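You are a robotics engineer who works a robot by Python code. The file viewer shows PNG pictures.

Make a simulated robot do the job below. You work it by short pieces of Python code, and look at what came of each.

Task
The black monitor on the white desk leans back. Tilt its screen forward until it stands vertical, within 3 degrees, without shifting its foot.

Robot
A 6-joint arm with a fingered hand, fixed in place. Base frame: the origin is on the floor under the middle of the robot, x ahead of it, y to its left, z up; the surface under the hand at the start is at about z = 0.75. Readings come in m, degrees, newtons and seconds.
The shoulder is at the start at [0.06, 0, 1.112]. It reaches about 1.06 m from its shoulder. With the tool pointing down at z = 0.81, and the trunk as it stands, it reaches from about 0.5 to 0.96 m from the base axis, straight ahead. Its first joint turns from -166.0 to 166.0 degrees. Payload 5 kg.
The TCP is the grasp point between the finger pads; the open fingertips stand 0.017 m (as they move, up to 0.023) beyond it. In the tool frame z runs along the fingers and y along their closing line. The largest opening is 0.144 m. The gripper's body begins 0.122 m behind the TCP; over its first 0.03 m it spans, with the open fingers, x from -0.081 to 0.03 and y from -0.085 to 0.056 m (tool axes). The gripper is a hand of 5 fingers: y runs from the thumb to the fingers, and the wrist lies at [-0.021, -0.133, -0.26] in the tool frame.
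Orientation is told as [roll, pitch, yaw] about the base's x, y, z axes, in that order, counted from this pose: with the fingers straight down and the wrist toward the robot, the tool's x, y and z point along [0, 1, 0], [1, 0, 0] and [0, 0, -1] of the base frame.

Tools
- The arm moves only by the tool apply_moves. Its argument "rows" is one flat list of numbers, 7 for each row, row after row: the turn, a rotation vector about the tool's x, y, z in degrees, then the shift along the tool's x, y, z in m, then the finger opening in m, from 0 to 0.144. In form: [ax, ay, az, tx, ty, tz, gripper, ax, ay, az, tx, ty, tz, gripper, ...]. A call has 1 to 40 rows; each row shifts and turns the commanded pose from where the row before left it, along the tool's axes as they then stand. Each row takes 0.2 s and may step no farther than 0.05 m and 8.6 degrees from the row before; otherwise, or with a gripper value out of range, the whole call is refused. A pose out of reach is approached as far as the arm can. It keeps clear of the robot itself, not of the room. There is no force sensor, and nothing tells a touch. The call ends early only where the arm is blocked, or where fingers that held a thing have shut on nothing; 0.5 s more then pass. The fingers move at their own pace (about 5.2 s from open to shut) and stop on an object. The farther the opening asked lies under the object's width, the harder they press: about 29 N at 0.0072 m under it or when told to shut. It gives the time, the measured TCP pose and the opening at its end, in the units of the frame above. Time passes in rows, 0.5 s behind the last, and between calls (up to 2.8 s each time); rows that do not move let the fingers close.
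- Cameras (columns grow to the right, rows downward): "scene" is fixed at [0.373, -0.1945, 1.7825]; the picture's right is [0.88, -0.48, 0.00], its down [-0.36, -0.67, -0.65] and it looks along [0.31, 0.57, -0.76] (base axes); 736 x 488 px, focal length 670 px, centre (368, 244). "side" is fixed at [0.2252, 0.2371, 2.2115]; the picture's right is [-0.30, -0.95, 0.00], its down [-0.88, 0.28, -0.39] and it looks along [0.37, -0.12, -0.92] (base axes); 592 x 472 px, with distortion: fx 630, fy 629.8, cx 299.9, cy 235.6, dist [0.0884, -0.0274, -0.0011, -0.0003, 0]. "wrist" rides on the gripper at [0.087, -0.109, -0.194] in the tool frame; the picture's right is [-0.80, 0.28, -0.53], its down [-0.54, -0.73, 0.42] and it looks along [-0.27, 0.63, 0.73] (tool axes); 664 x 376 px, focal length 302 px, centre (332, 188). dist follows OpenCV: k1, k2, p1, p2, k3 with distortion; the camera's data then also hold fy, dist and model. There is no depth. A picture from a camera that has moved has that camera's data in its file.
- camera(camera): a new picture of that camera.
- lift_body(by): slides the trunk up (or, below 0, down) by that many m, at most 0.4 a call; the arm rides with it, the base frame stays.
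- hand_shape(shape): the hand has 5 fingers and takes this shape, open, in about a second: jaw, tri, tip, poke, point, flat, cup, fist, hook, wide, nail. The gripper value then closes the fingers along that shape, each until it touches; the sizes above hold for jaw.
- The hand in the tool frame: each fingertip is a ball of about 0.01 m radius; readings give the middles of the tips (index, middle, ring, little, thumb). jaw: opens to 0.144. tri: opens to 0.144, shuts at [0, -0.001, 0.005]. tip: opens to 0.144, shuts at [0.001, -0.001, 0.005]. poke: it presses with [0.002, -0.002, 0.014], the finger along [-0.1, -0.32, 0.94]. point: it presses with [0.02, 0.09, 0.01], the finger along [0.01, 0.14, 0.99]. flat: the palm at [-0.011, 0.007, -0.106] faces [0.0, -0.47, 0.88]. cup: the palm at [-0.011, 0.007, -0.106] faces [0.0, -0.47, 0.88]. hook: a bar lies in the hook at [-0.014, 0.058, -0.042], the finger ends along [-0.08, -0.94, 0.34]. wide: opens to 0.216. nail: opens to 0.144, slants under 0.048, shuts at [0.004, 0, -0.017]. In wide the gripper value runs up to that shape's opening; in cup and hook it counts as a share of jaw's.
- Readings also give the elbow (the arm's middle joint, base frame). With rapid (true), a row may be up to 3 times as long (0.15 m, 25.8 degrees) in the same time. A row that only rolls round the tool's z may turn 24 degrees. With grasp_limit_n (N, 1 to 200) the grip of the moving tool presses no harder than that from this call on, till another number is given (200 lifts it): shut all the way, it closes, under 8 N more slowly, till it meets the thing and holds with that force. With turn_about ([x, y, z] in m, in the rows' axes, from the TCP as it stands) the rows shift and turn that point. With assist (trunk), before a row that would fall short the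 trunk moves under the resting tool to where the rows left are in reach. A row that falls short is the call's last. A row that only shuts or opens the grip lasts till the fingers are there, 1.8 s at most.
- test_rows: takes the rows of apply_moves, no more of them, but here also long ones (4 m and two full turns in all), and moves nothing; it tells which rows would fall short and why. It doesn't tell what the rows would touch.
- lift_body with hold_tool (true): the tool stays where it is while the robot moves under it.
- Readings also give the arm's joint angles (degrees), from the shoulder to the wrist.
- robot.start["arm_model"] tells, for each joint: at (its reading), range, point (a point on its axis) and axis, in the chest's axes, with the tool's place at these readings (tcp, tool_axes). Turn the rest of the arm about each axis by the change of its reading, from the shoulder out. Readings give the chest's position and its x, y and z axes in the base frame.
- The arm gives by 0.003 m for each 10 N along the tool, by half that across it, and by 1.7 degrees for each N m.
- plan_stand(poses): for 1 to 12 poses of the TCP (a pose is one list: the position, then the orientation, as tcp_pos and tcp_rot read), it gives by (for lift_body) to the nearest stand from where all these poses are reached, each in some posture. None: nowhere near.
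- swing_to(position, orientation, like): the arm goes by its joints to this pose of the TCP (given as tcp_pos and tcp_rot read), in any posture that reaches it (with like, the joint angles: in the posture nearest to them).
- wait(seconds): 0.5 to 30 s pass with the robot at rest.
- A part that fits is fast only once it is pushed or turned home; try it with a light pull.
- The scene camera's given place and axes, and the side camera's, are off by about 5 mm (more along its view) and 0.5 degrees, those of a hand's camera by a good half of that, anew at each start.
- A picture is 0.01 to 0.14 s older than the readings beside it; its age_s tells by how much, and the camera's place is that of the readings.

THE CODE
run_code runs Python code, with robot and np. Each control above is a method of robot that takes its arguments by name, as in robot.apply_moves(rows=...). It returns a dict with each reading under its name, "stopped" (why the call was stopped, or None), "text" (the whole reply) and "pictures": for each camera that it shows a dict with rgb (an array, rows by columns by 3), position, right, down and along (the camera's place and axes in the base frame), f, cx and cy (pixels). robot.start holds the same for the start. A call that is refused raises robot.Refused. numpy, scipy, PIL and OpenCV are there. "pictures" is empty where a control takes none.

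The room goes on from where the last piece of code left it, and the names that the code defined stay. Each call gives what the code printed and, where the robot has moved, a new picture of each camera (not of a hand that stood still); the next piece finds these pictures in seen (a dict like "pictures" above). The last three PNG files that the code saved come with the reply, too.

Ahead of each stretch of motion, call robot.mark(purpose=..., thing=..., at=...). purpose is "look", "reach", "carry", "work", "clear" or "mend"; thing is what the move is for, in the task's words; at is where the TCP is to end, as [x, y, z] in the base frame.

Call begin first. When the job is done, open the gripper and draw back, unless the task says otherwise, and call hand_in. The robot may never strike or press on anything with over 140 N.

Request:
begin()

```text
The code runs in /workdir/runs/start0.
clock: 0.0
tcp_pos: [0.4567, 0.2661, 1.3409]
tcp_rot: [-0.1, 0.0, 0.0]
width: 0.1435
shape: jaw
fingertips: [[0.0092, 0.0808, 0.0052], [-0.0158, 0.0817, 0.0066], [-0.0386, 0.0827, 0.0006], [-0.0606, 0.0791, -0.0259], [0.0005, -0.083, 0.003]]
joint angles: [-42.7, -11.2, 0.0, 87.7, -51.7, 90.5, 16.1]
elbow: [0.0383, -0.021, 1.4651]
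trunk travel left (down, up): [-0.521, 0.069]
chest position: [0.0005, 0.0007, 1.1125]
chest axes: [[1.0, -0.0002, -0.0003], [0.0002, 1.0, -0.0009], [0.0003, 0.0009, 1.0]]
at 0 s; pictures: scene, wrist, side
```

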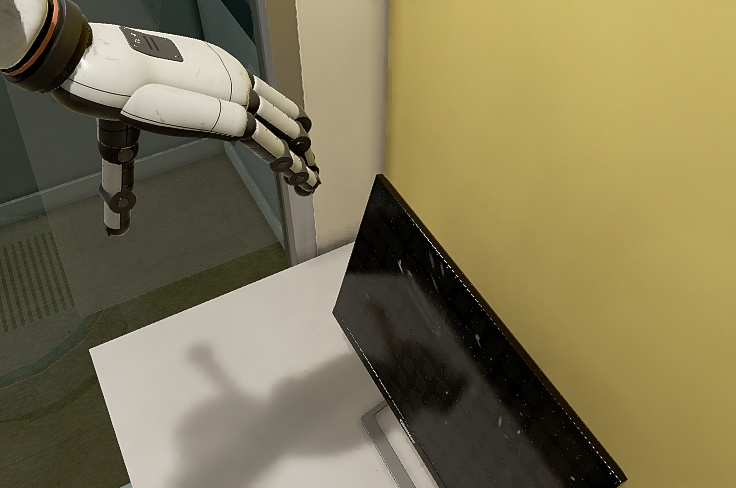

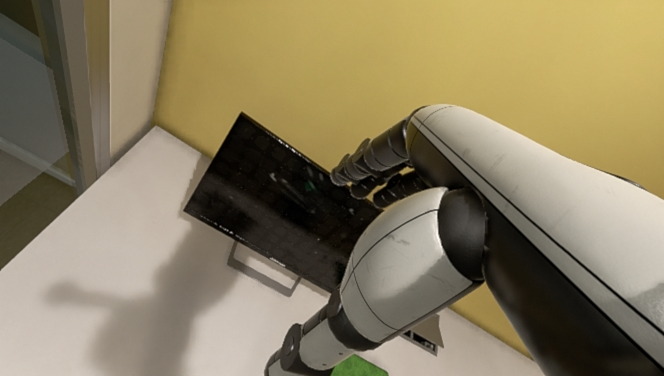

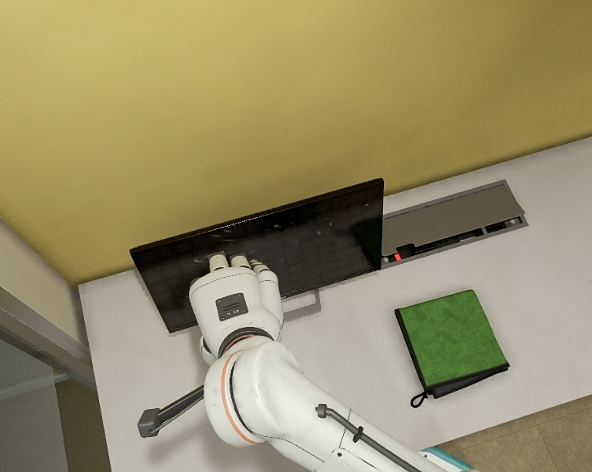

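```python
from PIL import Image
import pickle
print(robot.start.keys())
print(robot.start['arm_model'])
P=robot.start['pictures']
for k,v in P.items():
    print(k,{a:(b if a!='rgb' else b.shape) for a,b in v.items()})
    im=Image.fromarray(v['rgb']); im.resize((im.width*2,im.height*2),Image.LANCZOS).save(f'{k}0.png')
```

```text
dict_keys(['stopped', 'text', 'clock', 'tcp_pos', 'tcp_rot', 'width', 'shape', 'fingertips', 'joint angles', 'elbow', 'trunk travel left (down, up)', 'chest position', 'chest axes', 'pictures', 'arm_model'])
{'at': [-42.74, -11.16, 0.0, 87.69, -51.68, 90.49, 16.13], 'range': [[-164.0, 164.0], [-84.0, 118.0], [0.0, 0.0], [2.0, 147.0], [-164.0, 164.0], [-164.0, 164.0], [-172.0, 172.0]], 'point': [[0.0597, -0.0009, -0.1714], [0.0597, -0.001, 0.0003], [0.0445, -0.0151, 0.1044], [0.0375, -0.0218, 0.3549], [0.1245, 0.0586, 0.4236], [0.3238, 0.2427, 0.4888], [0.3659, 0.2428, 0.4329]], 'axis': [[0.0003, 0.0009, -1.0], [-0.6787, 0.7344, 0.0005], [0.0, 0.0, 0.0], [-0.6787, 0.7344, 0.0005], [0.7142, 0.6598, 0.2337], [0.1092, 0.8323, -0.5434], [0.602, 0.0006, -0.7985]], 'slides': [False, False, False, False, False, False, False], 'tcp': [0.4572, 0.2642, 0.2286], 'tool_axes': [[0.0002, 1.0, 0.0009], [1.0, -0.0002, 0.0002], [0.0002, 0.0009, -1.0]]}
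scene {'position': array([ 0.373 , -0.1945,  1.7825]), 'right': array([ 0.8785, -0.4778,  0.    ]), 'down': array([-0.3622, -0.6659, -0.6522]), 'along': array([ 0.3116,  0.5729, -0.7581]), 'f': 670.4, 'cx': 368.0, 'cy': 244.0, 'age_s': 0.039, 'rgb': (488, 736, 3)}
wrist {'position': array([0.3496, 0.3533, 1.5331]), 'right': array([ 0.285 , -0.796 ,  0.5339]), 'down': array([-0.7253, -0.5432, -0.4228]), 'along': array([ 0.6267, -0.2668, -0.7322]), 'f': 301.6, 'cx': 332.0, 'cy': 188.0, 'age_s': 0.047, 'rgb': (376, 664, 3)}
side {'position': array([0.2252, 0.2371, 2.2115]), 'right': array([-0.3012, -0.9536,  0.    ]), 'down': array([-0.8772,  0.2771, -0.3922]), 'along': array([ 0.3739, -0.1181, -0.9199]), 'f': 630.0, 'cx': 299.9, 'cy': 235.6, 'fy': 629.8, 'dist': array([ 0.0884, -0.0274, -0.0011, -0.0003,  0.    ]), 'model': 'radial', 'age_s': 0.045, 'rgb': (472, 592, 3)}
at 0 s; pictures: scene0.png, wrist0.png, side0.png
```

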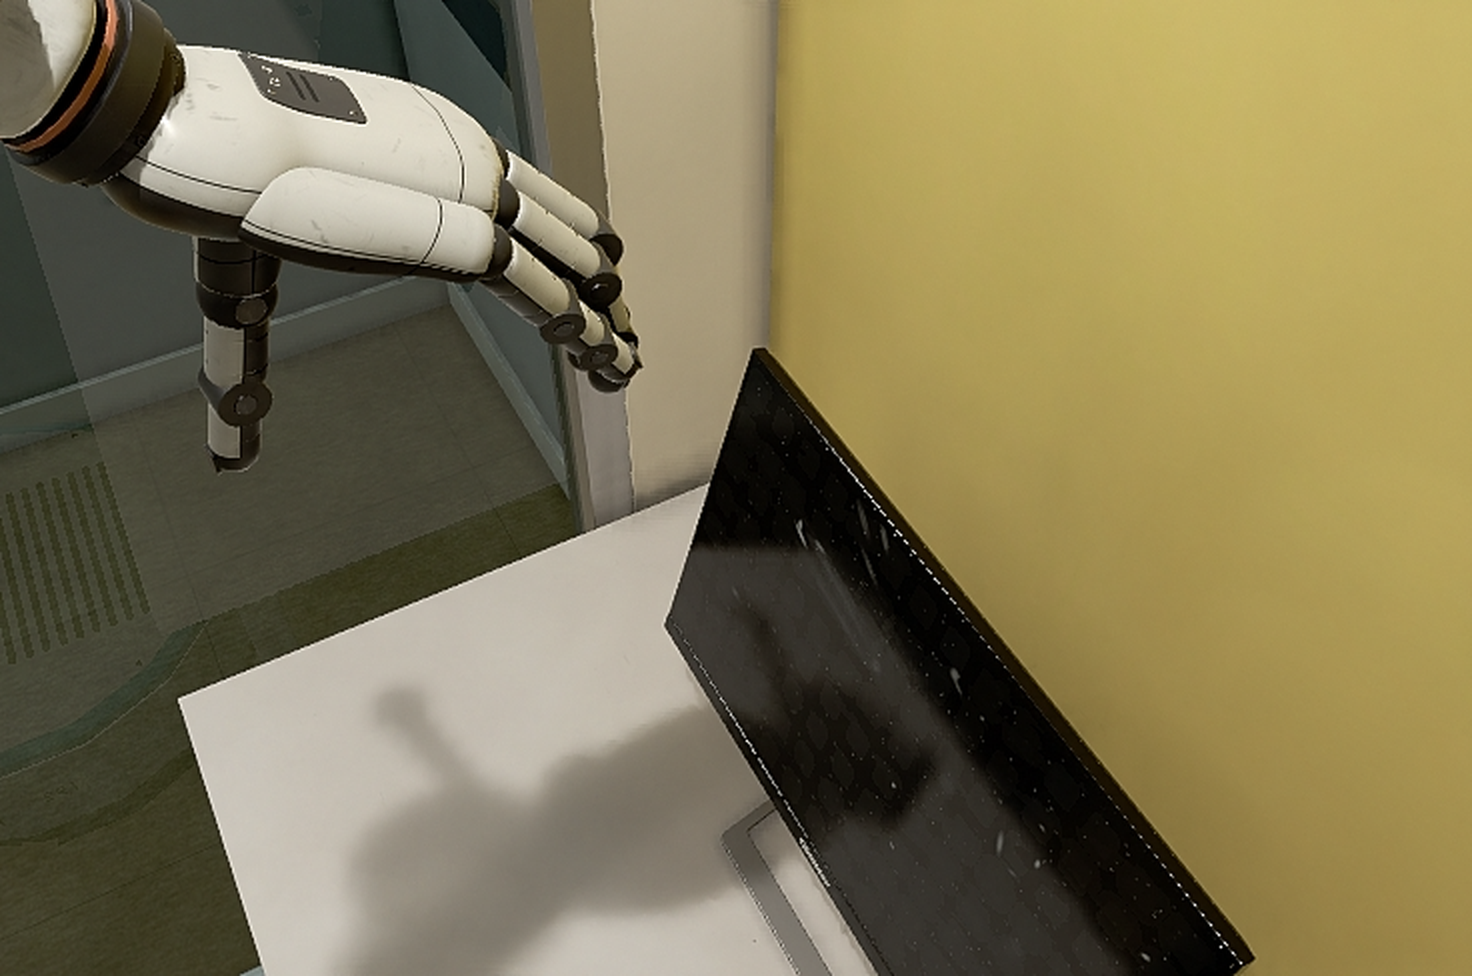

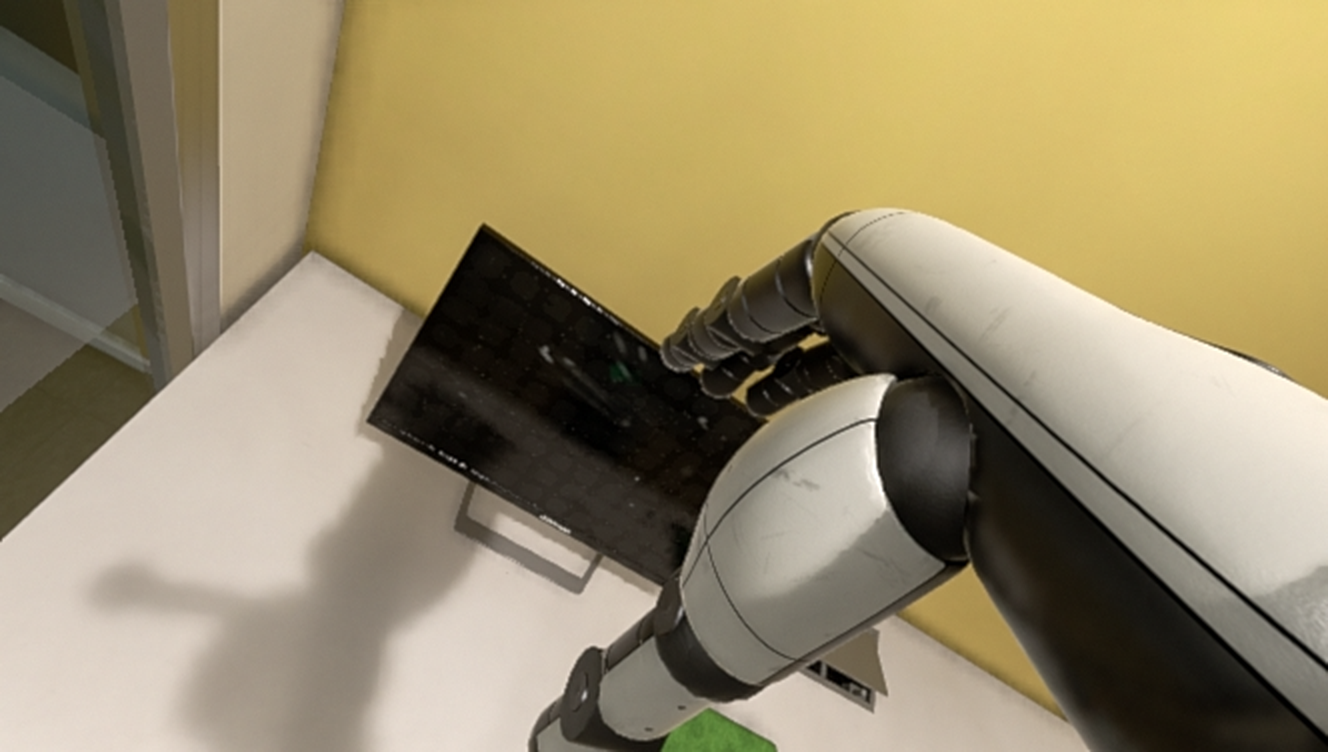

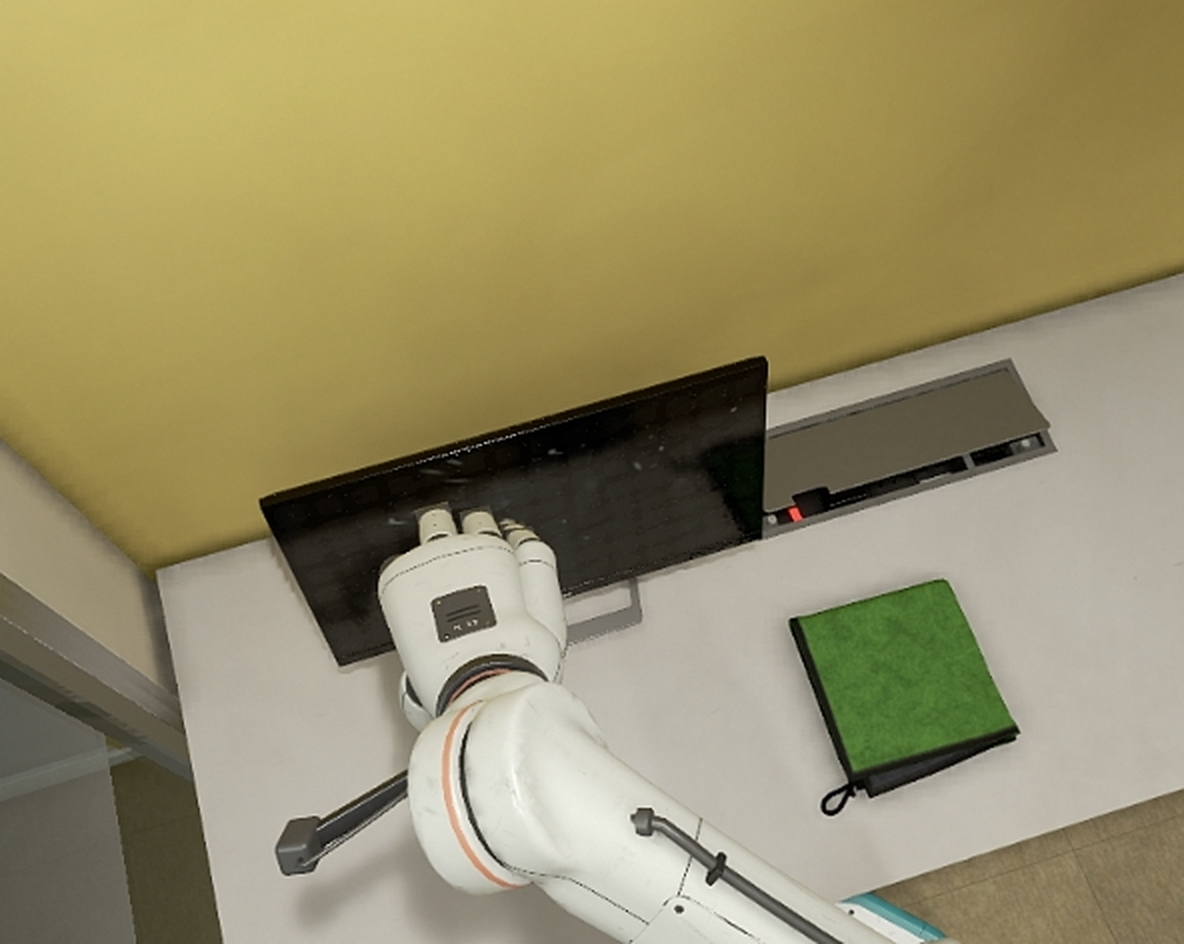

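```python
import cv2
from PIL import ImageDraw
def crop(pic,c,r=20,s=10,gam=0.6):
    im=pic['rgb'].astype(np.float32)/255
    im=(im**gam*255).astype(np.uint8)
    x0,y0=int(c[0])-r,int(c[1])-r
    I=Image.fromarray(im).crop((x0,y0,x0+2*r,y0+2*r)).resize((2*r*s,2*r*s),Image.BICUBIC)
    d=ImageDraw.Draw(I)
    for i in range(0,2*r):
        if (x0+i)%5==0:
            d.line([((i+.5)*s,0),((i+.5)*s,6)],fill='red'); 
            if (x0+i)%10==0:d.text(((i+.5)*s-8,8),str(x0+i),fill='red')
        if (y0+i)%5==0:
            d.line([(0,(i+.5)*s),(6,(i+.5)*s)],fill='red'); 
            if (y0+i)%10==0:d.text((8,(i+.5)*s-5),str(y0+i),fill='red')
    return I
def sheet(ims,name,cols=3):
    w,h=ims[0].size
    rows=(len(ims)+cols-1)//cols
    S=Image.new('RGB',(w*cols,h*rows))
    for i,I in enumerate(ims): S.paste(I,((i%cols)*w,(i//cols)*h))
    S.save(name)
P0=P
sheet([crop(P['scene'],c) for c in [(380,177),(334,312),(622,478),(365,415),(92,349)]],'a.png')
sheet([crop(P['side'],c) for c in [(132,250),(382,181),(170,331),(380,268),(318,305),(80,286)]],'b.png')
sheet([crop(P['wrist'],c) for c in [(242,113),(184,210),(230,262),(290,293),(156,126)]],'c.png')
```

```text
at 0 s; pictures: a.png, b.png, c.png
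```

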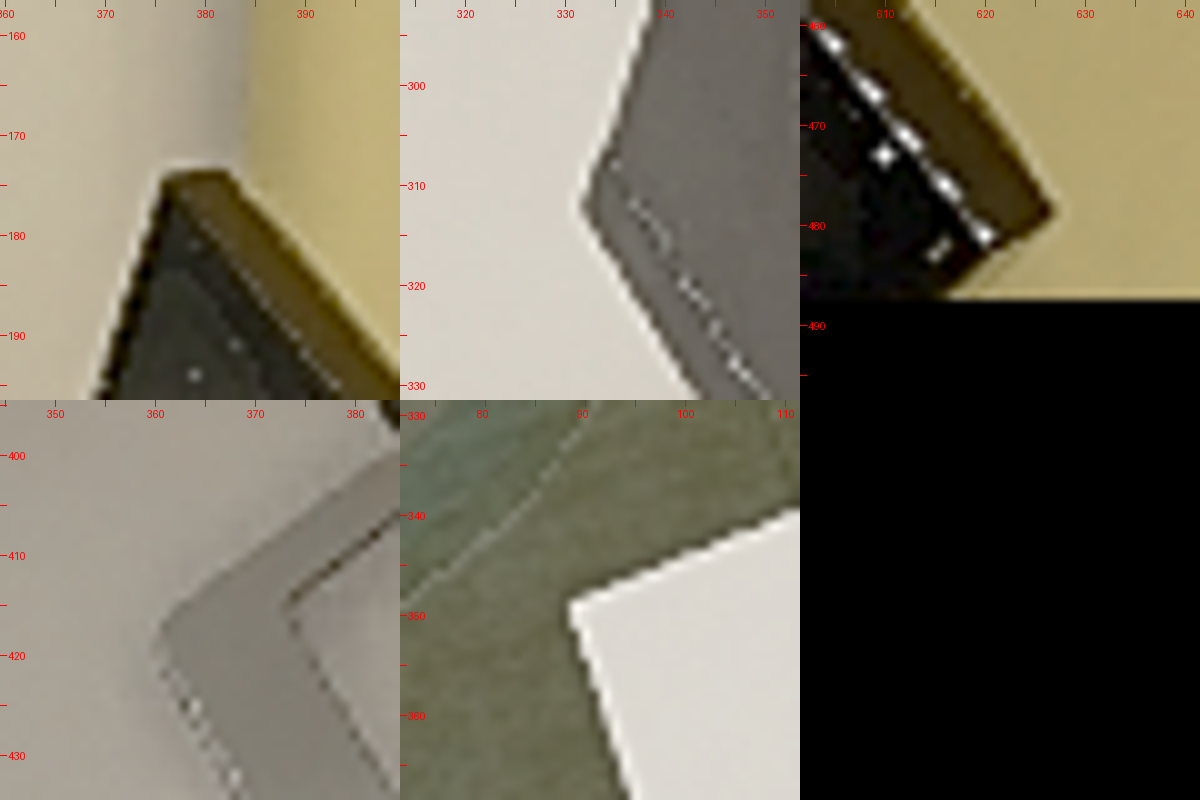

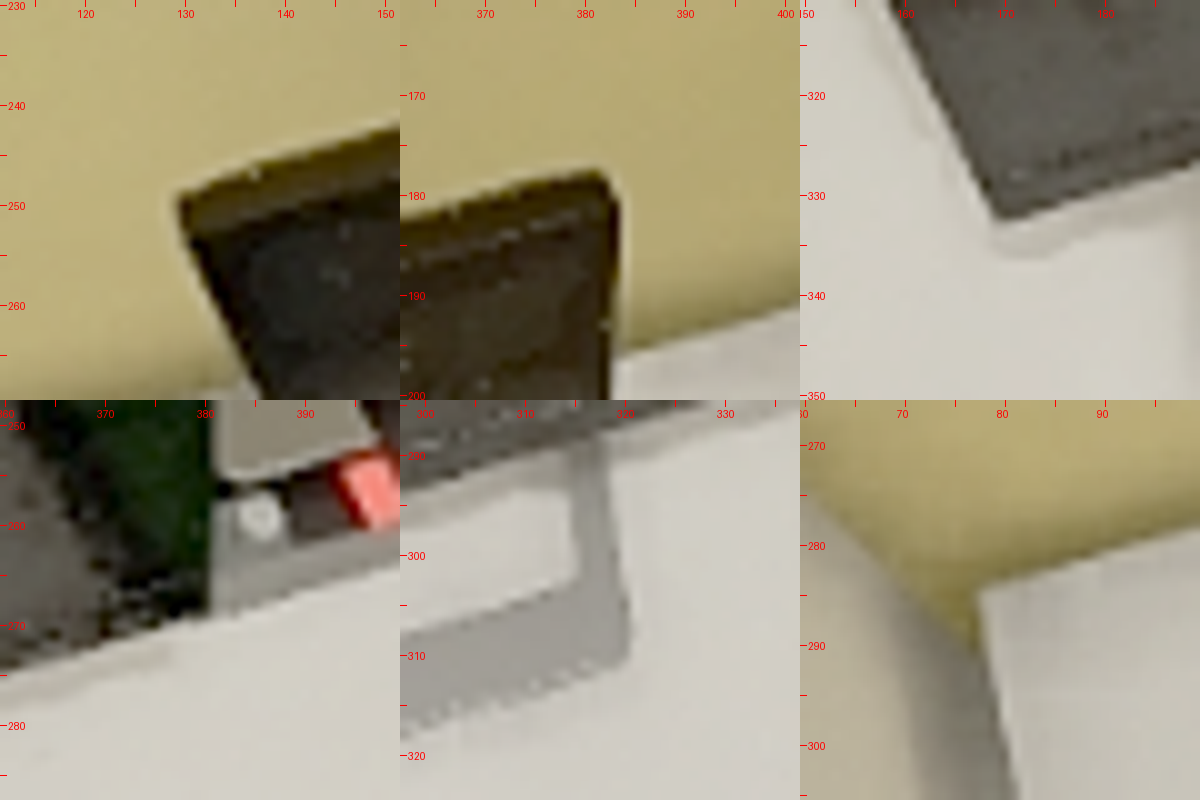

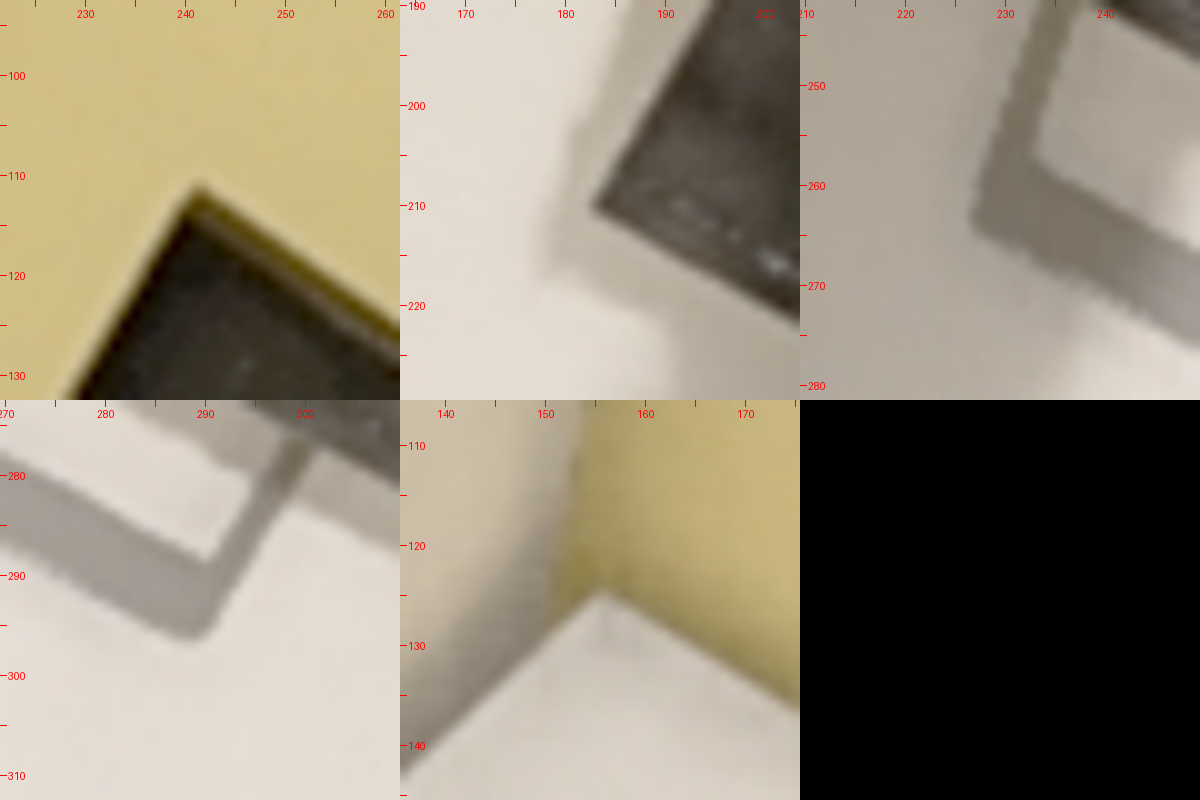

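```python
from scipy.spatial.transform import Rotation as Rot
from scipy.optimize import least_squares
np.set_printoptions(precision=4,suppress=True)
def camR(p): 
    R=np.array([p['right'],p['down'],p['along']],float)
    u,s,vt=np.linalg.svd(R); return u@vt
def proj(p,X):
    X=np.atleast_2d(X)
    c=(X-p['position'])@camR(p).T
    x=c[:,0]/c[:,2]; y=c[:,1]/c[:,2]
    if 'dist' in p:
        k1,k2,p1,p2,k3=p['dist']; r2=x*x+y*y
        k=1+k1*r2+k2*r2**2+k3*r2**3
        x,y=x*k+2*p1*x*y+p2*(r2+2*x*x), y*k+p1*(r2+2*y*y)+2*p2*x*y
    return np.c_[p['f']*x+p['cx'],p.get('fy',p['f'])*y+p['cy']]
def ray(p,uv):
    K=np.array([[p['f'],0,p['cx']],[0,p.get('fy',p['f']),p['cy']],[0,0,1]])
    n=cv2.undistortPoints(np.array([[uv]],float),K,np.array(p.get('dist',np.zeros(5)),float))[0,0]
    d=camR(p).T@np.array([n[0],n[1],1]); return np.array(p['position']),d/np.linalg.norm(d)
def tri(obs):
    A=np.zeros((3,3));b=np.zeros(3)
    for p,uv in obs:
        o,d=ray(p,uv); M=np.eye(3)-np.outer(d,d); A+=M;b+=M@o
    X=np.linalg.solve(A,b)
    return X,[np.round(proj(p,X)[0]-uv,1) for p,uv in obs]
def onz(p,uv,z):
    o,d=ray(p,uv); return o+d*(z-o[2])/d[2]
S,D,W=P['scene'],P['side'],P['wrist']
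obs0={'TLf':[(S,(375.7,174.3)),(D,(130,253)),(W,(240,113.3))],
'TLb':[(S,(382.3,173.3)),(D,(129,249)),(W,(241.3,110.7))],
'BLf':[(S,(331.7,312.3)),(D,(169.3,332.8)),(W,(182.5,210.3))],
'TRf':[(S,(621,482.5)),(D,(383.6,181))],
'TRb':[(S,(627.2,478.7)),(D,(382.2,177.2))],
'footL':[(S,(360,417.5)),(W,(226,264.3))],
'footLi':[(S,(373,415)),(W,(232.8,257.3))],
'footR':[(D,(321,310.5)),(W,(289.3,297.3))],
'footRi':[(D,(315.2,302.5)),(W,(290.3,288.8))],
'deskBL':[(D,(77.5,284.7)),(W,(155.7,124.3))]}
X0={}
for k,o in obs0.items():
    X0[k],e=tri(o); print(k,X0[k],e)
print(onz(S,(88.3,348.7),.75),onz(D,(380.3,269),X0['BLf'][2]),onz(D,(591,136),.75))
d=X0['TLf']-X0['BLf'];print(d,np.linalg.norm(d),np.degrees(np.arctan2(np.hypot(d[0],d[1]),d[2])))
```

```text
TLf [0.7186 0.4081 1.1296] [array([ 3.4, -1.5]), array([-0.5,  3.8]), array([1.3, 0. ])]
TLb [0.7297 0.4095 1.1249] [array([ 3.1, -1.2]), array([-0.9,  3.6]), array([1.5, 0.1])]
BLf [0.6372 0.4084 0.8483] [array([ 3.3, -2.2]), array([-0.6,  3.4]), array([1.4, 0.8])]
TRf [ 0.722  -0.0911  1.1235] [array([ 5.3, -3. ]), array([0.5, 3. ])]
TRb [ 0.7302 -0.0912  1.1238] [array([ 5.5, -3. ]), array([0.5, 3.2])]
footL [0.6069 0.2582 0.7522] [array([ 1.5, -1.4]), array([-0.5,  1.3])]
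footLi [0.629  0.2519 0.7532] [array([ 2., -2.]), array([-0.7,  1.8])]
footR [0.6252 0.0559 0.718 ] [array([0.3, 0.4]), array([ 0.1, -0.5])]
footRi [0.6479 0.0629 0.7188] [array([0.4, 0.6]), array([ 0.1, -0.7])]
deskBL [0.8603 0.6081 0.7405] [array([-2.1,  1.3]), array([2.2, 0.8])]
[0.2392 0.6079 0.75  ] [ 0.6441 -0.0889  0.8483] [ 0.8602 -0.7726  0.75  ]
[ 0.0813 -0.0003  0.2813] 0.29283445284735027 16.128010673878855
at 0 s; pictures: none, as the robot has not moved
```

```python
from scipy.ndimage import map_coordinates, gaussian_filter1d
def edgepts(p,a,b,n=25,w=3.0,t0=.06,t1=.94,sign=0):
    im=p['rgb'].astype(float); g=im.mean(2)
    a=np.array(a,float);b=np.array(b,float);d=(b-a)/np.linalg.norm(b-a);nn=np.array([-d[1],d[0]])
    out=[];s=np.arange(-w-2,w+2.01,.1)
    for t in np.linspace(t0,t1,n):
        c=a+(b-a)*t
        prof=0
        for k in (-1.5,-.75,0,.75,1.5):
            q=c+k*d+s[:,None]*nn
            prof=prof+map_coordinates(g,[q[:,1],q[:,0]],order=1,mode='nearest')/5
        gr=gaussian_filter1d(prof,6,order=1)
        gr=np.abs(gr) if sign==0 else gr*sign
        gr[np.abs(s)>w]=0
        out.append(c+s[np.argmax(gr)]*nn)
    out=np.array(out)
    # robust
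    keep=np.ones(len(out),bool)
    for _ in range(4):
        tt=(out-a)@d; ss=(out-a)@nn
        co=np.polyfit(tt[keep],ss[keep],2 if 'dist' in p and np.linalg.norm(b-a)>150 else 1); r=ss-np.polyval(co,tt)
        keep=np.abs(r)<max(.3,2.5*1.48*np.median(np.abs(r)))
    return out[keep],r[keep].std()
L={}
def add(name,cam,a,b,**k):
    e,s=edgepts(P0[cam],a,b,**k); L[(name,cam)]=e; print(name,cam,len(e),round(s,2))
add('left','scene',(375.7,174.3),(331.7,312.3))
add('topb','scene',(382.3,173.3),(627.2,478.7))
add('bot','scene',(331.7,312.3),(438,486))
add('left','side',(130,253),(169.3,332.8))
add('right','side',(383.6,181),(380.3,269))
add('topb','side',(129,249),(382.2,177.2))
add('bot','side',(285,297.5),(380.3,269))
add('bot2','side',(169.3,332.8),(196,324.5),n=6)
add('left','wrist',(240,113.3),(182.5,210.3))
add('topb','wrist',(241.3,110.7),(329,172))
add('bot','wrist',(182.5,210.3),(329,292))
add('dleft','scene',(88.3,348.7),(353,242))
add('dfront','scene',(88.3,348.7),(130,482))
add('dleft','side',(77.5,284.7),(110,470))
add('dback','side',(386,195),(590,136))
add('dback2','side',(78,284.5),(133,269),n=10)
add('dfront','side',(440,443),(590,395))
add('dleft','wrist',(155.7,124.3),(1,269))
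add('dback','wrist',(155.7,124.3),(208,156),n=10)
add('dback2','wrist',(450,309),(530,358),n=10)
add('v1','scene',(295.5,2),(316.5,250))
add('v2','scene',(252,2),(290,262))
add('v1','wrist',(109,2),(110,162))
add('v2','wrist',(46,2),(82,188))
for cam in P0:
    I=Image.fromarray(P0[cam]['rgb']);I=I.resize((I.width*2,I.height*2),Image.LANCZOS);d=ImageDraw.Draw(I)
    for (n,c),e in L.items():
        if c==cam:
            for q in e: d.ellipse([2*q[0]-1,2*q[1]-1,2*q[0]+2,2*q[1]+2],fill='red')
    I.save(cam+'_e.png')
```

```text
left scene 25 0.05
topb scene 25 0.07
bot scene 22 0.06
left side 25 0.06
right side 23 0.12
topb side 25 0.04
bot side 25 0.08
bot2 side 6 0.04
left wrist 25 0.05
topb wrist 22 0.07
bot wrist 22 0.09
dleft scene 25 0.06
dfront scene 25 0.05
dleft side 25 0.07
dback side 25 0.05
dback2 side 10 0.06
dfront side 25 0.08
dleft wrist 25 0.06
dback wrist 9 0.03
dback2 wrist 10 0.04
v1 scene 16 0.14
v2 scene 25 2.17
v1 wrist 25 0.07
v2 wrist 22 0.36
at 0 s; pictures: scene_e.png, wrist_e.png, side_e.png
```

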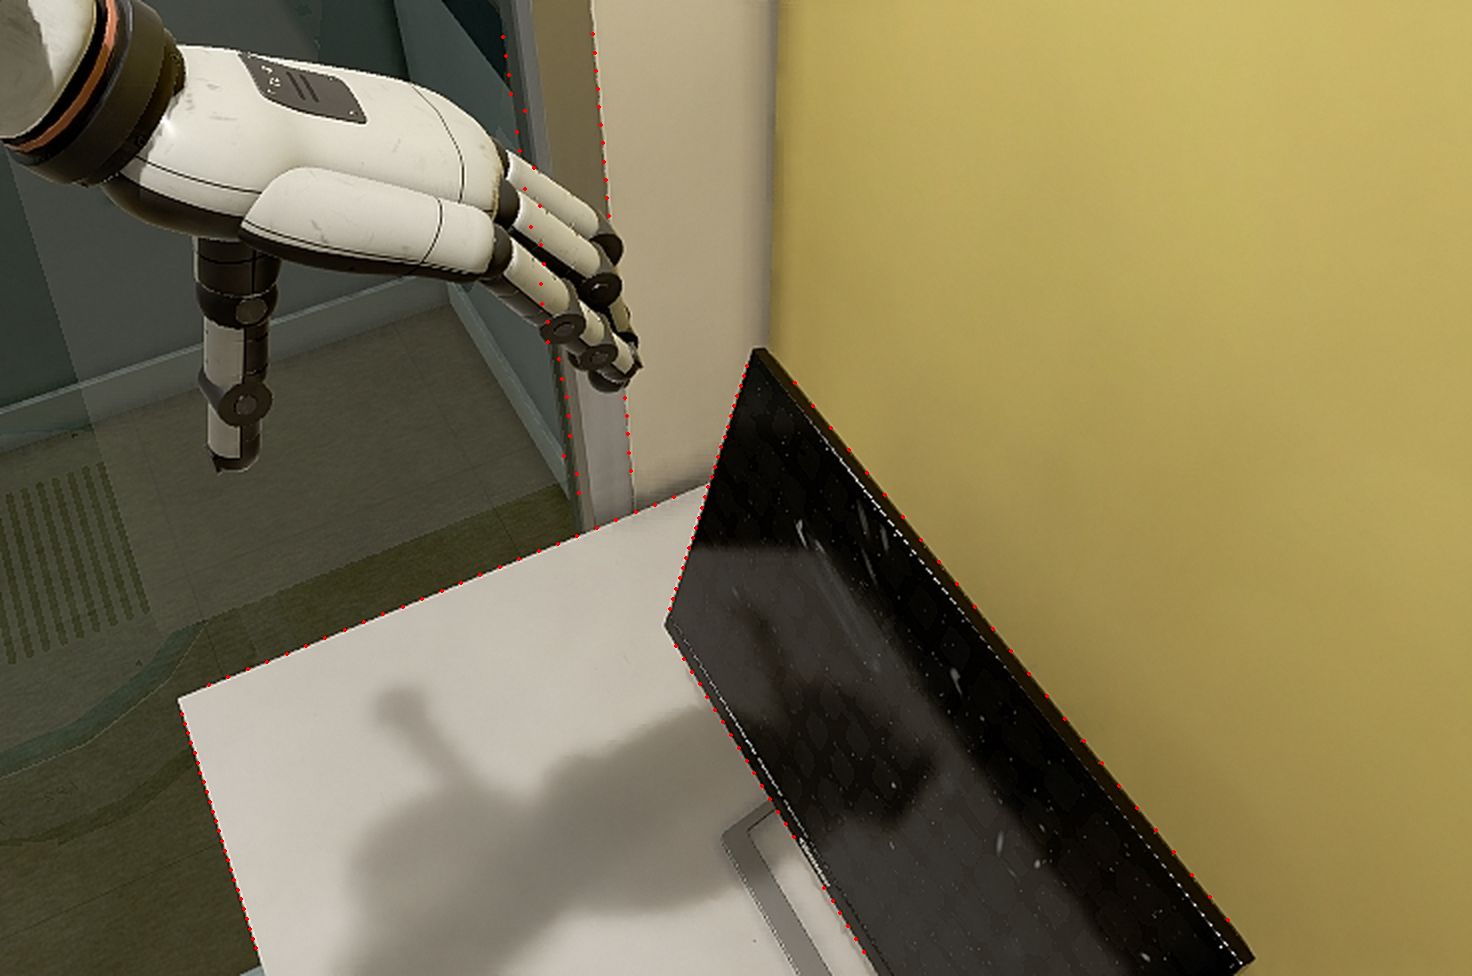

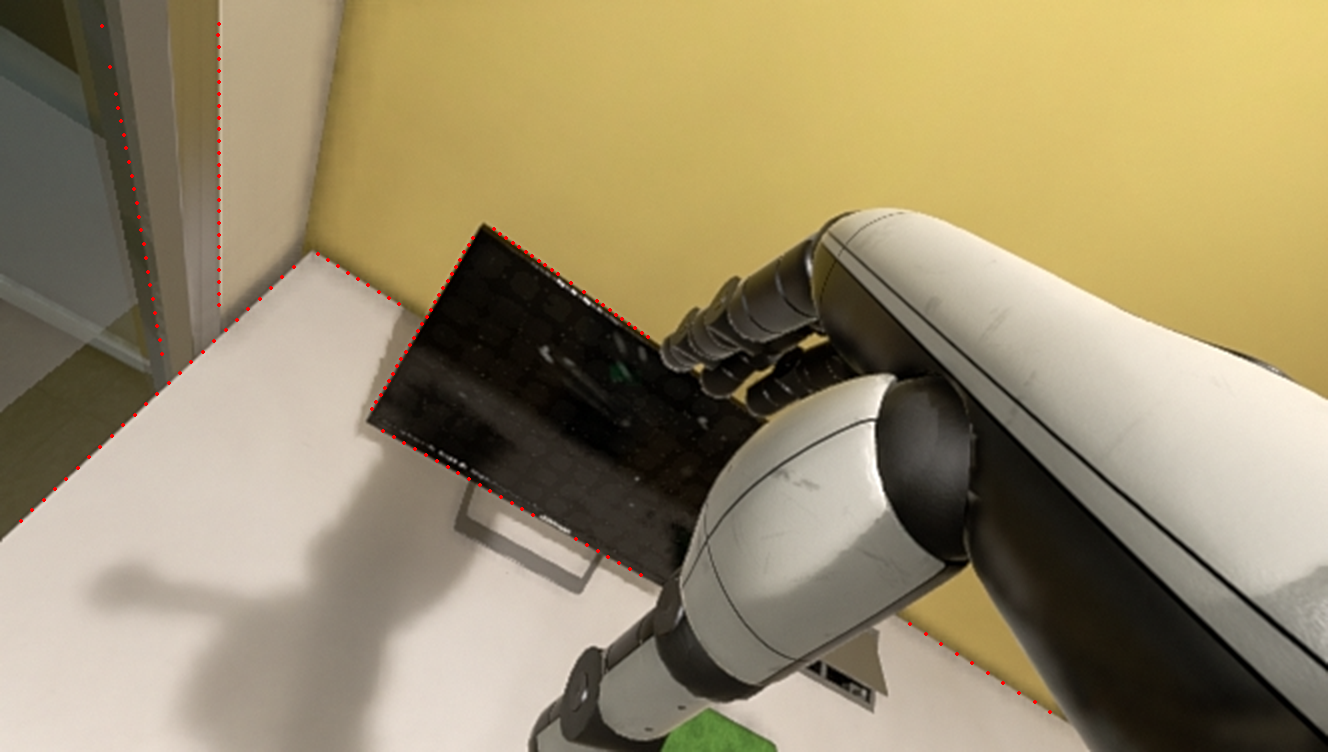

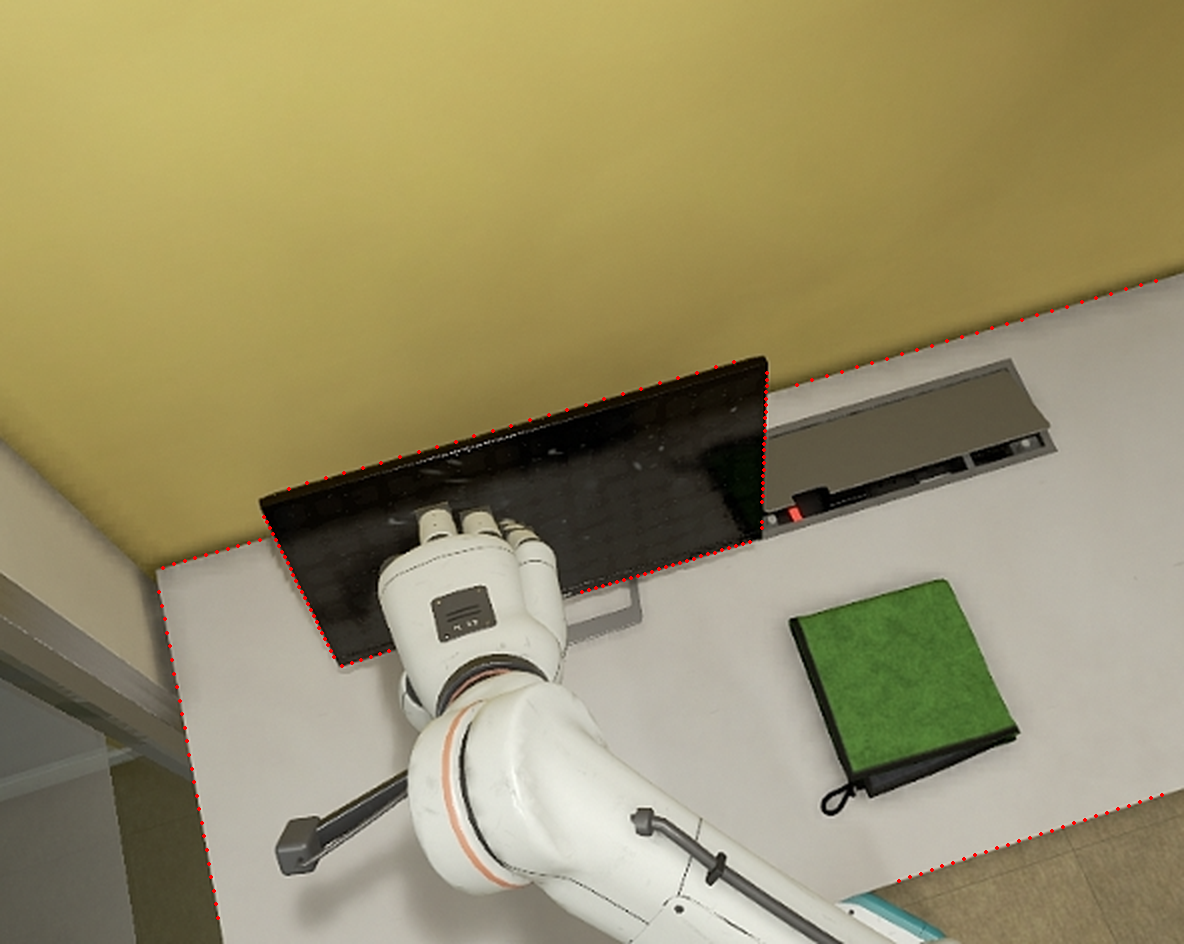

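```python
def adj(p,c):
    q=dict(p); R=camR(p); R2=Rot.from_rotvec(np.radians(c[:3])).as_matrix()@R
    q['right'],q['down'],q['along']=R2; q['position']=np.array(p['position'])+R.T@np.array(c[3:6])
    q['cx']=p['cx']-.5;q['cy']=p['cy']-.5
    return q
def rays(p,uv):
    K=np.array([[p['f'],0,p['cx']],[0,p.get('fy',p['f']),p['cy']],[0,0,1]])
    n=cv2.undistortPoints(np.array(uv,float).reshape(-1,1,2),K,np.array(p.get('dist',np.zeros(5)),float))[:,0]
    return np.c_[n,np.ones(len(n))]
def lres(p,e,A,B):
    R=camR(p); n=R@np.cross(A-p['position'],B-p['position'])
    return rays(p,e)@n/np.hypot(n[0],n[1])*p['f']
def mon(m):
    x,y,z,yaw,tilt,w,h,th=m  # top front edge centre
    cy,sy=np.cos(np.radians(yaw)),np.sin(np.radians(yaw)); f=np.array([cy,sy,0]);l=np.array([-sy,cy,0])
    t=np.radians(tilt);up=f*np.sin(t)+np.array([0,0,np.cos(t)]);bk=f*np.cos(t)-np.array([0,0,np.sin(t)])
    c=np.array([x,y,z]);C={}
    for a,u in(('T',0),('B',-h)):
        for b,v in(('L',w/2),('R',-w/2)):
            for k,s in(('f',0),('b',th)): C[a+b+k]=c+u*up+v*l+s*bk
    return C
ML={'left':('TLf','BLf'),'right':('TRf','BRf'),'topb':('TLb','TRb'),'topb2':('TLb','TRb'),'bot':('BLf','BRf'),'bot2':('BLf','BRf')}
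def desk(d):
    xb,yl,z,yaw,dep=d
    cy,sy=np.cos(np.radians(yaw)),np.sin(np.radians(yaw)); f=np.array([cy,sy,0]);l=np.array([-sy,cy,0])
    c=np.array([xb,yl,z])
    return {'dleft':(c,c-f),'dback':(c,c-l),'dback2':(c,c-l),'dfront':(c-dep*f,c-dep*f-l)}
def foot(q):
    x,y,z,yaw,w,wi,di=q
    cy,sy=np.cos(np.radians(yaw)),np.sin(np.radians(yaw)); f=np.array([cy,sy,0]);l=np.array([-sy,cy,0]);c=np.array([x,y,z])
    return {'footL':c+l*w/2,'footR':c-l*w/2,'footLi':c+l*wi/2+f*di,'footRi':c-l*wi/2+f*di}
names={id(S):'scene',id(D):'side',id(W):'wrist'}
def res(v,show=False):
    cams={'scene':adj(S,v[0:6]),'side':adj(D,v[6:12]),'wrist':adj(W,v[12:18])}
    C=mon(v[18:26]);Dk=desk(v[26:31]);r=[]
    F=foot([v[33],v[34],v[35],v[21],v[36],v[37],v[38]])
    for (n,c),e in L.items():
        if n in ML:A,B=C[ML[n][0]],C[ML[n][1]]
        elif n in Dk:A,B=Dk[n]
        elif n=='v1':A=np.array([v[31],v[32],0]);B=A+[0,0,1]
        else: continue
        x=lres(cams[c],e,A,B); r.append(x/.25/np.sqrt(len(e)/4))
        if show:print(n,c,round(x.mean(),2),round(x.std(),2))
    for k,o in obs0.items():
        X=C.get(k,F.get(k))
        if X is None: continue
        for p,uv in o:
            x=proj(cams[names[id(p)]],X)[0]-uv; r.append(x/.7)
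            if show:print(k,names[id(p)],x)
    sg=np.array([.35,.35,.35,.004,.004,.007])
    r+= [v[0:6]/sg,v[6:12]/sg,v[12:18]/(sg*.65),[(v[28]-.75)/.005]]
    return np.concatenate(r)
v0=np.r_[np.zeros(18),.72,.159,1.127,0,16,.5,.293,.011,.86,.608,.75,0,.62,.7,.65,.607,.16,.755,.2,.18,.02]
sol=least_squares(res,v0,x_scale='jac');v=sol.x;res(v,True)
sd=np.sqrt(np.diag(np.linalg.inv(sol.jac.T@sol.jac)))
for n,s in(('scene',slice(0,6)),('side',slice(6,12)),('wrist',slice(12,18)),('mon',slice(18,26)),('desk',slice(26,31)),('v',slice(31,33)),('foot',slice(33,39))):print(n,v[s],sd[s])
V0=v.copy()
```

```text
left scene -0.03 0.08
topb scene -0.07 0.07
bot scene 0.05 0.06
left side 0.1 0.06
right side 0.06 0.17
topb side -0.13 0.04
bot side 0.02 0.08
bot2 side 0.07 0.05
left wrist -0.08 0.06
topb wrist 0.11 0.07
bot wrist -0.1 0.09
dleft scene -0.02 0.07
dfront scene 0.01 0.07
dleft side -0.09 0.07
dback side 0.04 0.06
dback2 side -0.02 0.06
dfront side -0.01 0.07
dleft wrist 0.1 0.07
dback wrist 0.01 0.03
dback2 wrist -0.04 0.05
v1 scene 0.0 0.15
v1 wrist -0.0 0.07
TLf scene [0.2113 0.0439]
TLf side [-0.367   0.2347]
TLf wrist [-0.7697  0.1924]
TLb scene [0.4884 0.1095]
TLb side [-0.16   -0.4952]
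TLb wrist [0.3739 0.1976]
BLf scene [0.2007 0.6279]
BLf side [-0.0804  0.214 ]
BLf wrist [-0.3025  0.0695]
TRf scene [-0.2262 -0.2683]
TRf side [-0.3563 -0.0318]
TRb scene [ 1.2266 -0.5404]
TRb side [-1.1618 -0.3063]
footL scene [-0.6611  0.3779]
footL wrist [ 0.2653 -0.6965]
footLi scene [-0.0521  0.1773]
footLi wrist [-0.054  -0.0871]
footR side [-0.0581 -0.1209]
footR wrist [ 0.0517 -0.277 ]
footRi side [0.3163 0.2016]
footRi wrist [ 0.0545 -0.4864]
scene [-0.0045  0.084   0.1906  0.0055  0.0002  0.0071] [0.0906 0.1242 0.1342 0.0027 0.0024 0.0037]
side [ 0.0966  0.1241  0.0451  0.0031  0.0051 -0.0016] [0.0948 0.0989 0.1538 0.0024 0.0025 0.0048]
wrist [ 0.3847 -0.2524  0.0659 -0.0003 -0.0012 -0.0037] [0.1283 0.0989 0.132  0.0021 0.002  0.003 ]
mon [ 0.719   0.1591  1.1245  0.0928 16.0178  0.4981  0.296   0.0116] [0.0029 0.0025 0.0029 0.1693 0.1617 0.0025 0.0018 0.0006]
desk [0.8476 0.6024 0.7508 0.1068 0.6017] [0.0038 0.0033 0.0042 0.1646 0.003 ]
v [0.7045 0.6221] [0.0034 0.0034]
foot [0.6071 0.158  0.7559 0.191  0.1782 0.022 ] [0.003  0.0025 0.0048 0.0022 0.0022 0.0011]
at 0 s; pictures: none, as the robot has not moved
```

```python
R0=np.array([[0,1,0],[1,0,0],[0,0,-1.]]).T
def Rof(rpy): return Rot.from_euler('xyz',rpy,degrees=True).as_matrix()@R0
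def torows(p,R,poses):
    rows=[]
    for q,Q,g in poses:
        rows+=list(np.degrees(Rot.from_matrix(R.T@Q).as_rotvec()))+list(R.T@(q-p))+[g]; p,R=q,Q
    return [float(x) for x in rows]
def ub(t):
    t=np.radians(t);return np.array([np.sin(t),0,np.cos(t)]),np.array([np.cos(t),0,-np.sin(t)])
up,bk=ub(16); print(Rof([0,16,0]))
TF=V0[18:21].copy()
G=0.056
pg=TF+bk*.013-up*.017+[0,.012,0]
ps=np.array(robot.start['tcp_pos']);Rs=Rof(robot.start['tcp_rot'])
c1=ps+np.array([.17,-.07,-.02]);c2=pg+up*.19
N=24;poses=[]
for i in range(1,N+1):
    u=i/N; s=u*u*(3-2*u)
    q=(1-s)**3*ps+3*(1-s)**2*s*c1+3*(1-s)*s*s*c2+s**3*pg
    a=min(1,u/.75);a=a*a*(3-2*a)
    poses.append((q,Rof([0,16*a,0]),max(G,.1435-(.1435-G)*i/16)))
    print(i,q,round((q-TF)@up,3),round((q-TF)@bk,3),round(poses[-1][2],3))
rows=torows(ps,Rs,poses)
print(np.linalg.norm(np.reshape(rows,(-1,7))[:,3:6],axis=1).max())
extra=[(pg+np.array([-.08,0,-.005]),Rof([0,0,0]),G),(pg+np.array([-.07,0,.12]),Rof([0,0,0]),G)]
print(robot.test_rows(rows=torows(ps,Rs,poses+extra))['text'])
```

```text
[[ 0.      0.9613 -0.2756]
 [ 1.      0.      0.    ]
 [ 0.     -0.2756 -0.9613]]
1 [0.4593 0.265  1.3406] 0.136 -0.309 0.138
2 [0.4667 0.262  1.3397] 0.137 -0.302 0.133
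3 [0.4785 0.2573 1.3382] 0.139 -0.29 0.127
4 [0.4941 0.2513 1.3362] 0.141 -0.275 0.122
5 [0.513  0.2442 1.3335] 0.144 -0.256 0.116
6 [0.5344 0.2365 1.33  ] 0.147 -0.234 0.111
7 [0.5577 0.2285 1.3257] 0.149 -0.211 0.105
8 [0.5821 0.2204 1.3202] 0.15 -0.186 0.1
9 [0.6069 0.2125 1.3135] 0.151 -0.16 0.094
10 [0.6311 0.2051 1.3053] 0.15 -0.134 0.089
11 [0.6541 0.1984 1.2954] 0.146 -0.109 0.083
12 [0.6752 0.1923 1.2837] 0.141 -0.086 0.078
13 [0.6936 0.1871 1.2701] 0.133 -0.065 0.072
14 [0.7089 0.1828 1.2547] 0.122 -0.046 0.067
15 [0.721  0.1792 1.2375] 0.109 -0.029 0.061
16 [0.7295 0.1765 1.219 ] 0.094 -0.016 0.056
17 [0.7348 0.1744 1.1995] 0.076 -0.006 0.056
18 [0.7371 0.173  1.1798] 0.058 0.002 0.056
19 [0.737  0.1721 1.1606] 0.04 0.007 0.056
20 [0.7352 0.1715 1.1428] 0.022 0.01 0.056
21 [0.7325 0.1712 1.1273] 0.006 0.012 0.056
22 [0.7297 0.1711 1.1152] -0.006 0.013 0.056
23 [0.7276 0.1711 1.1073] -0.014 0.013 0.056
24 [0.7268 0.1711 1.1046] -0.017 0.013 0.056
0.0268144470196895
every row is in reach
fingertips at the last pose, as now bent (base frame): [[0.739, 0.18, 1.219], [0.74, 0.155, 1.218], [0.741, 0.132, 1.224], [0.738, 0.11, 1.25], [0.575, 0.171, 1.221]]
at 0 s; pictures: scene, wrist, side
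```

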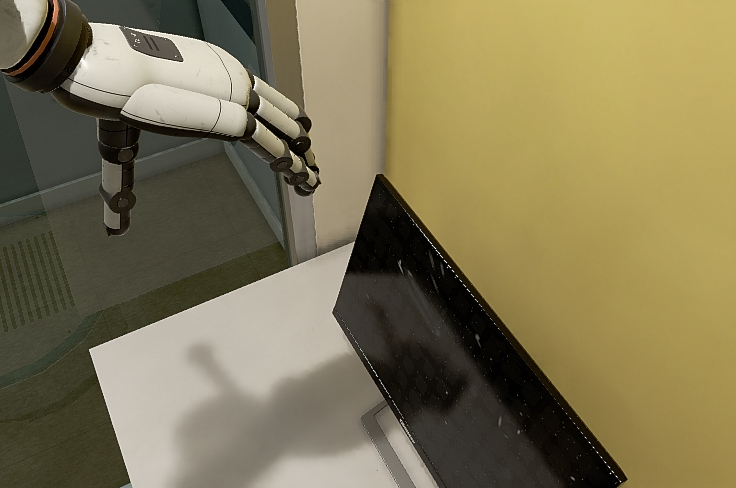

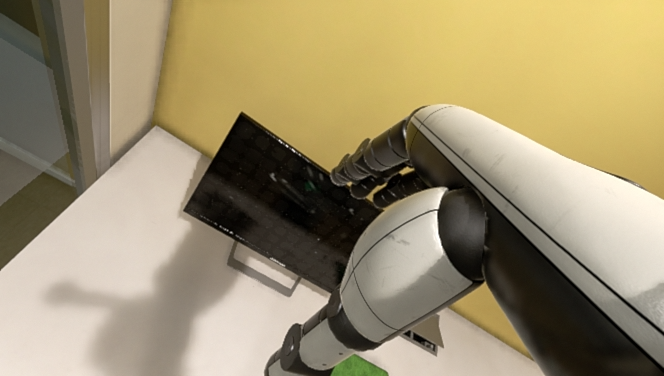

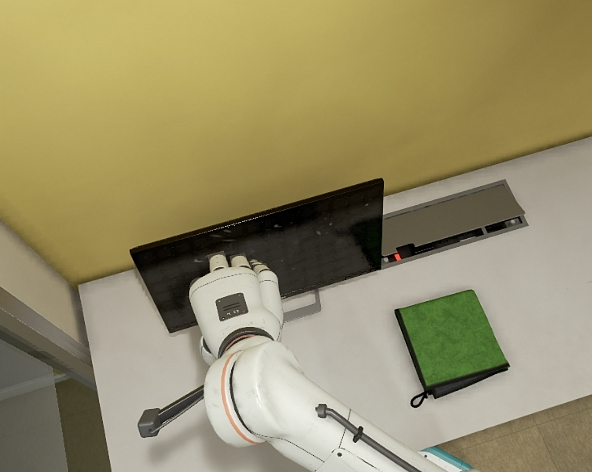

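```python
robot.mark(purpose="reach",thing="top edge of the black monitor's screen",at=[float(x) for x in pg])
r=robot.apply_moves(rows=rows);print(r['text'])
pc,Rc=poses[-1][0],poses[-1][1]
r1=r
```

```text
clock: 6.0
tcp_pos: [0.7281, 0.1697, 1.1042]
tcp_rot: [0.1, 15.9, -0.1]
width: 0.0569
shape: jaw
fingertips: [[0.01, 0.0383, 0.0052], [-0.0157, 0.0387, 0.0053], [-0.039, 0.0389, 0.0], [-0.0607, 0.0422, -0.0178], [-0.0002, -0.0386, 0.0044]]
joint angles: [-13.6, 30.7, 0.0, 65.3, -26.2, 74.8, -5.6]
elbow: [0.2698, 0.0509, 1.4001]
joints allow a turn about the tool's z of: [60.0, -70.0]
trunk travel left (down, up): [-0.521, 0.069]
chest position: [0.0015, 0.0011, 1.1123]
chest axes: [[1.0, 0.0, -0.0015], [0.0, 1.0, -0.0008], [0.0015, 0.0008, 1.0]]
at 6 s; pictures: scene, wrist, side
```

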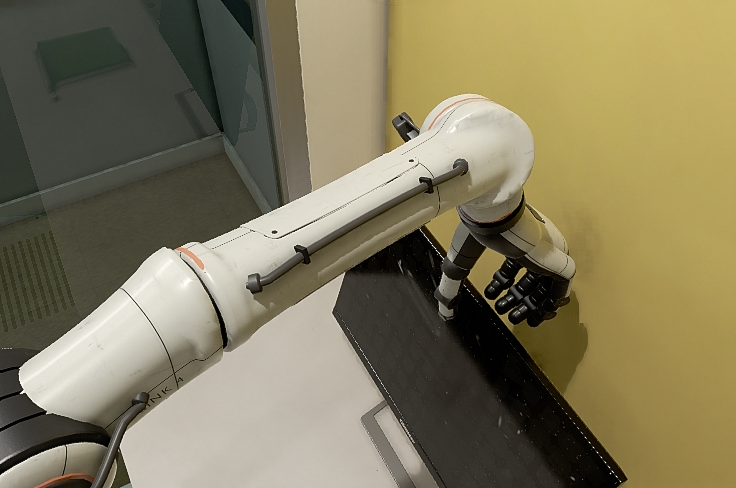

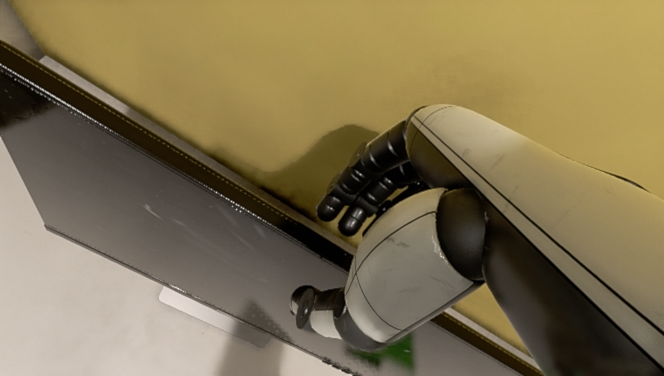

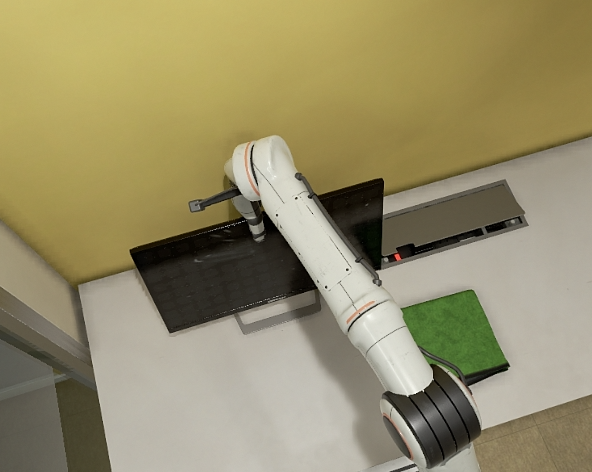

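```python
P1=dict(seen)
def cams(Pn): return {'scene':adj(Pn['scene'],V0[0:6]),'side':adj(Pn['side'],V0[6:12]),'wrist':adj(Pn['wrist'],V0[12:18])}
def tips(r): return np.array(r['tcp_pos'])+np.array(r['fingertips'])@Rof(r['tcp_rot']).T
def overlay(Pn,m,r,tag,E=None):
    C=mon(m);F=foot([V0[33],V0[34],V0[35],V0[21],V0[36],V0[37],V0[38]])
    for k,p in cams(Pn).items():
        I=Image.fromarray(((p['rgb']/255.)**.7*255).astype(np.uint8));I=I.resize((I.width*2,I.height*2),Image.LANCZOS);d=ImageDraw.Draw(I)
        for a,b in[('TLf','TRf'),('TLb','TRb'),('TLf','BLf'),('TRf','BRf'),('BLf','BRf')]:
            q=proj(p,np.linspace(C[a],C[b],40))*2+.5
            for x in q:d.ellipse([x[0]-1,x[1]-1,x[0]+1,x[1]+1],fill='red')
        for x in proj(p,np.array(list(F.values())))*2+.5:d.ellipse([x[0]-2,x[1]-2,x[0]+2,x[1]+2],fill='blue')
        for x in proj(p,tips(r))*2+.5:d.ellipse([x[0]-2,x[1]-2,x[0]+2,x[1]+2],fill='lime')
        if E:
            for (n,c),e in E.items():
                if c==k:
                    for x in e*2+.5:d.ellipse([x[0]-1,x[1]-1,x[0]+1,x[1]+1],fill='cyan')
        I.save(f'{k}_{tag}.png')
overlay(P1,V0[18:26],r1,'o1')
print((tips(r1)-TF)@np.array([up,bk]).T)
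```

```text
[[-0.0221  0.0526]
 [-0.0223  0.053 ]
 [-0.017   0.0532]
 [ 0.0007  0.0564]
 [-0.0215 -0.0243]]
at 6 s; pictures: scene_o1.png, side_o1.png, wrist_o1.png
```

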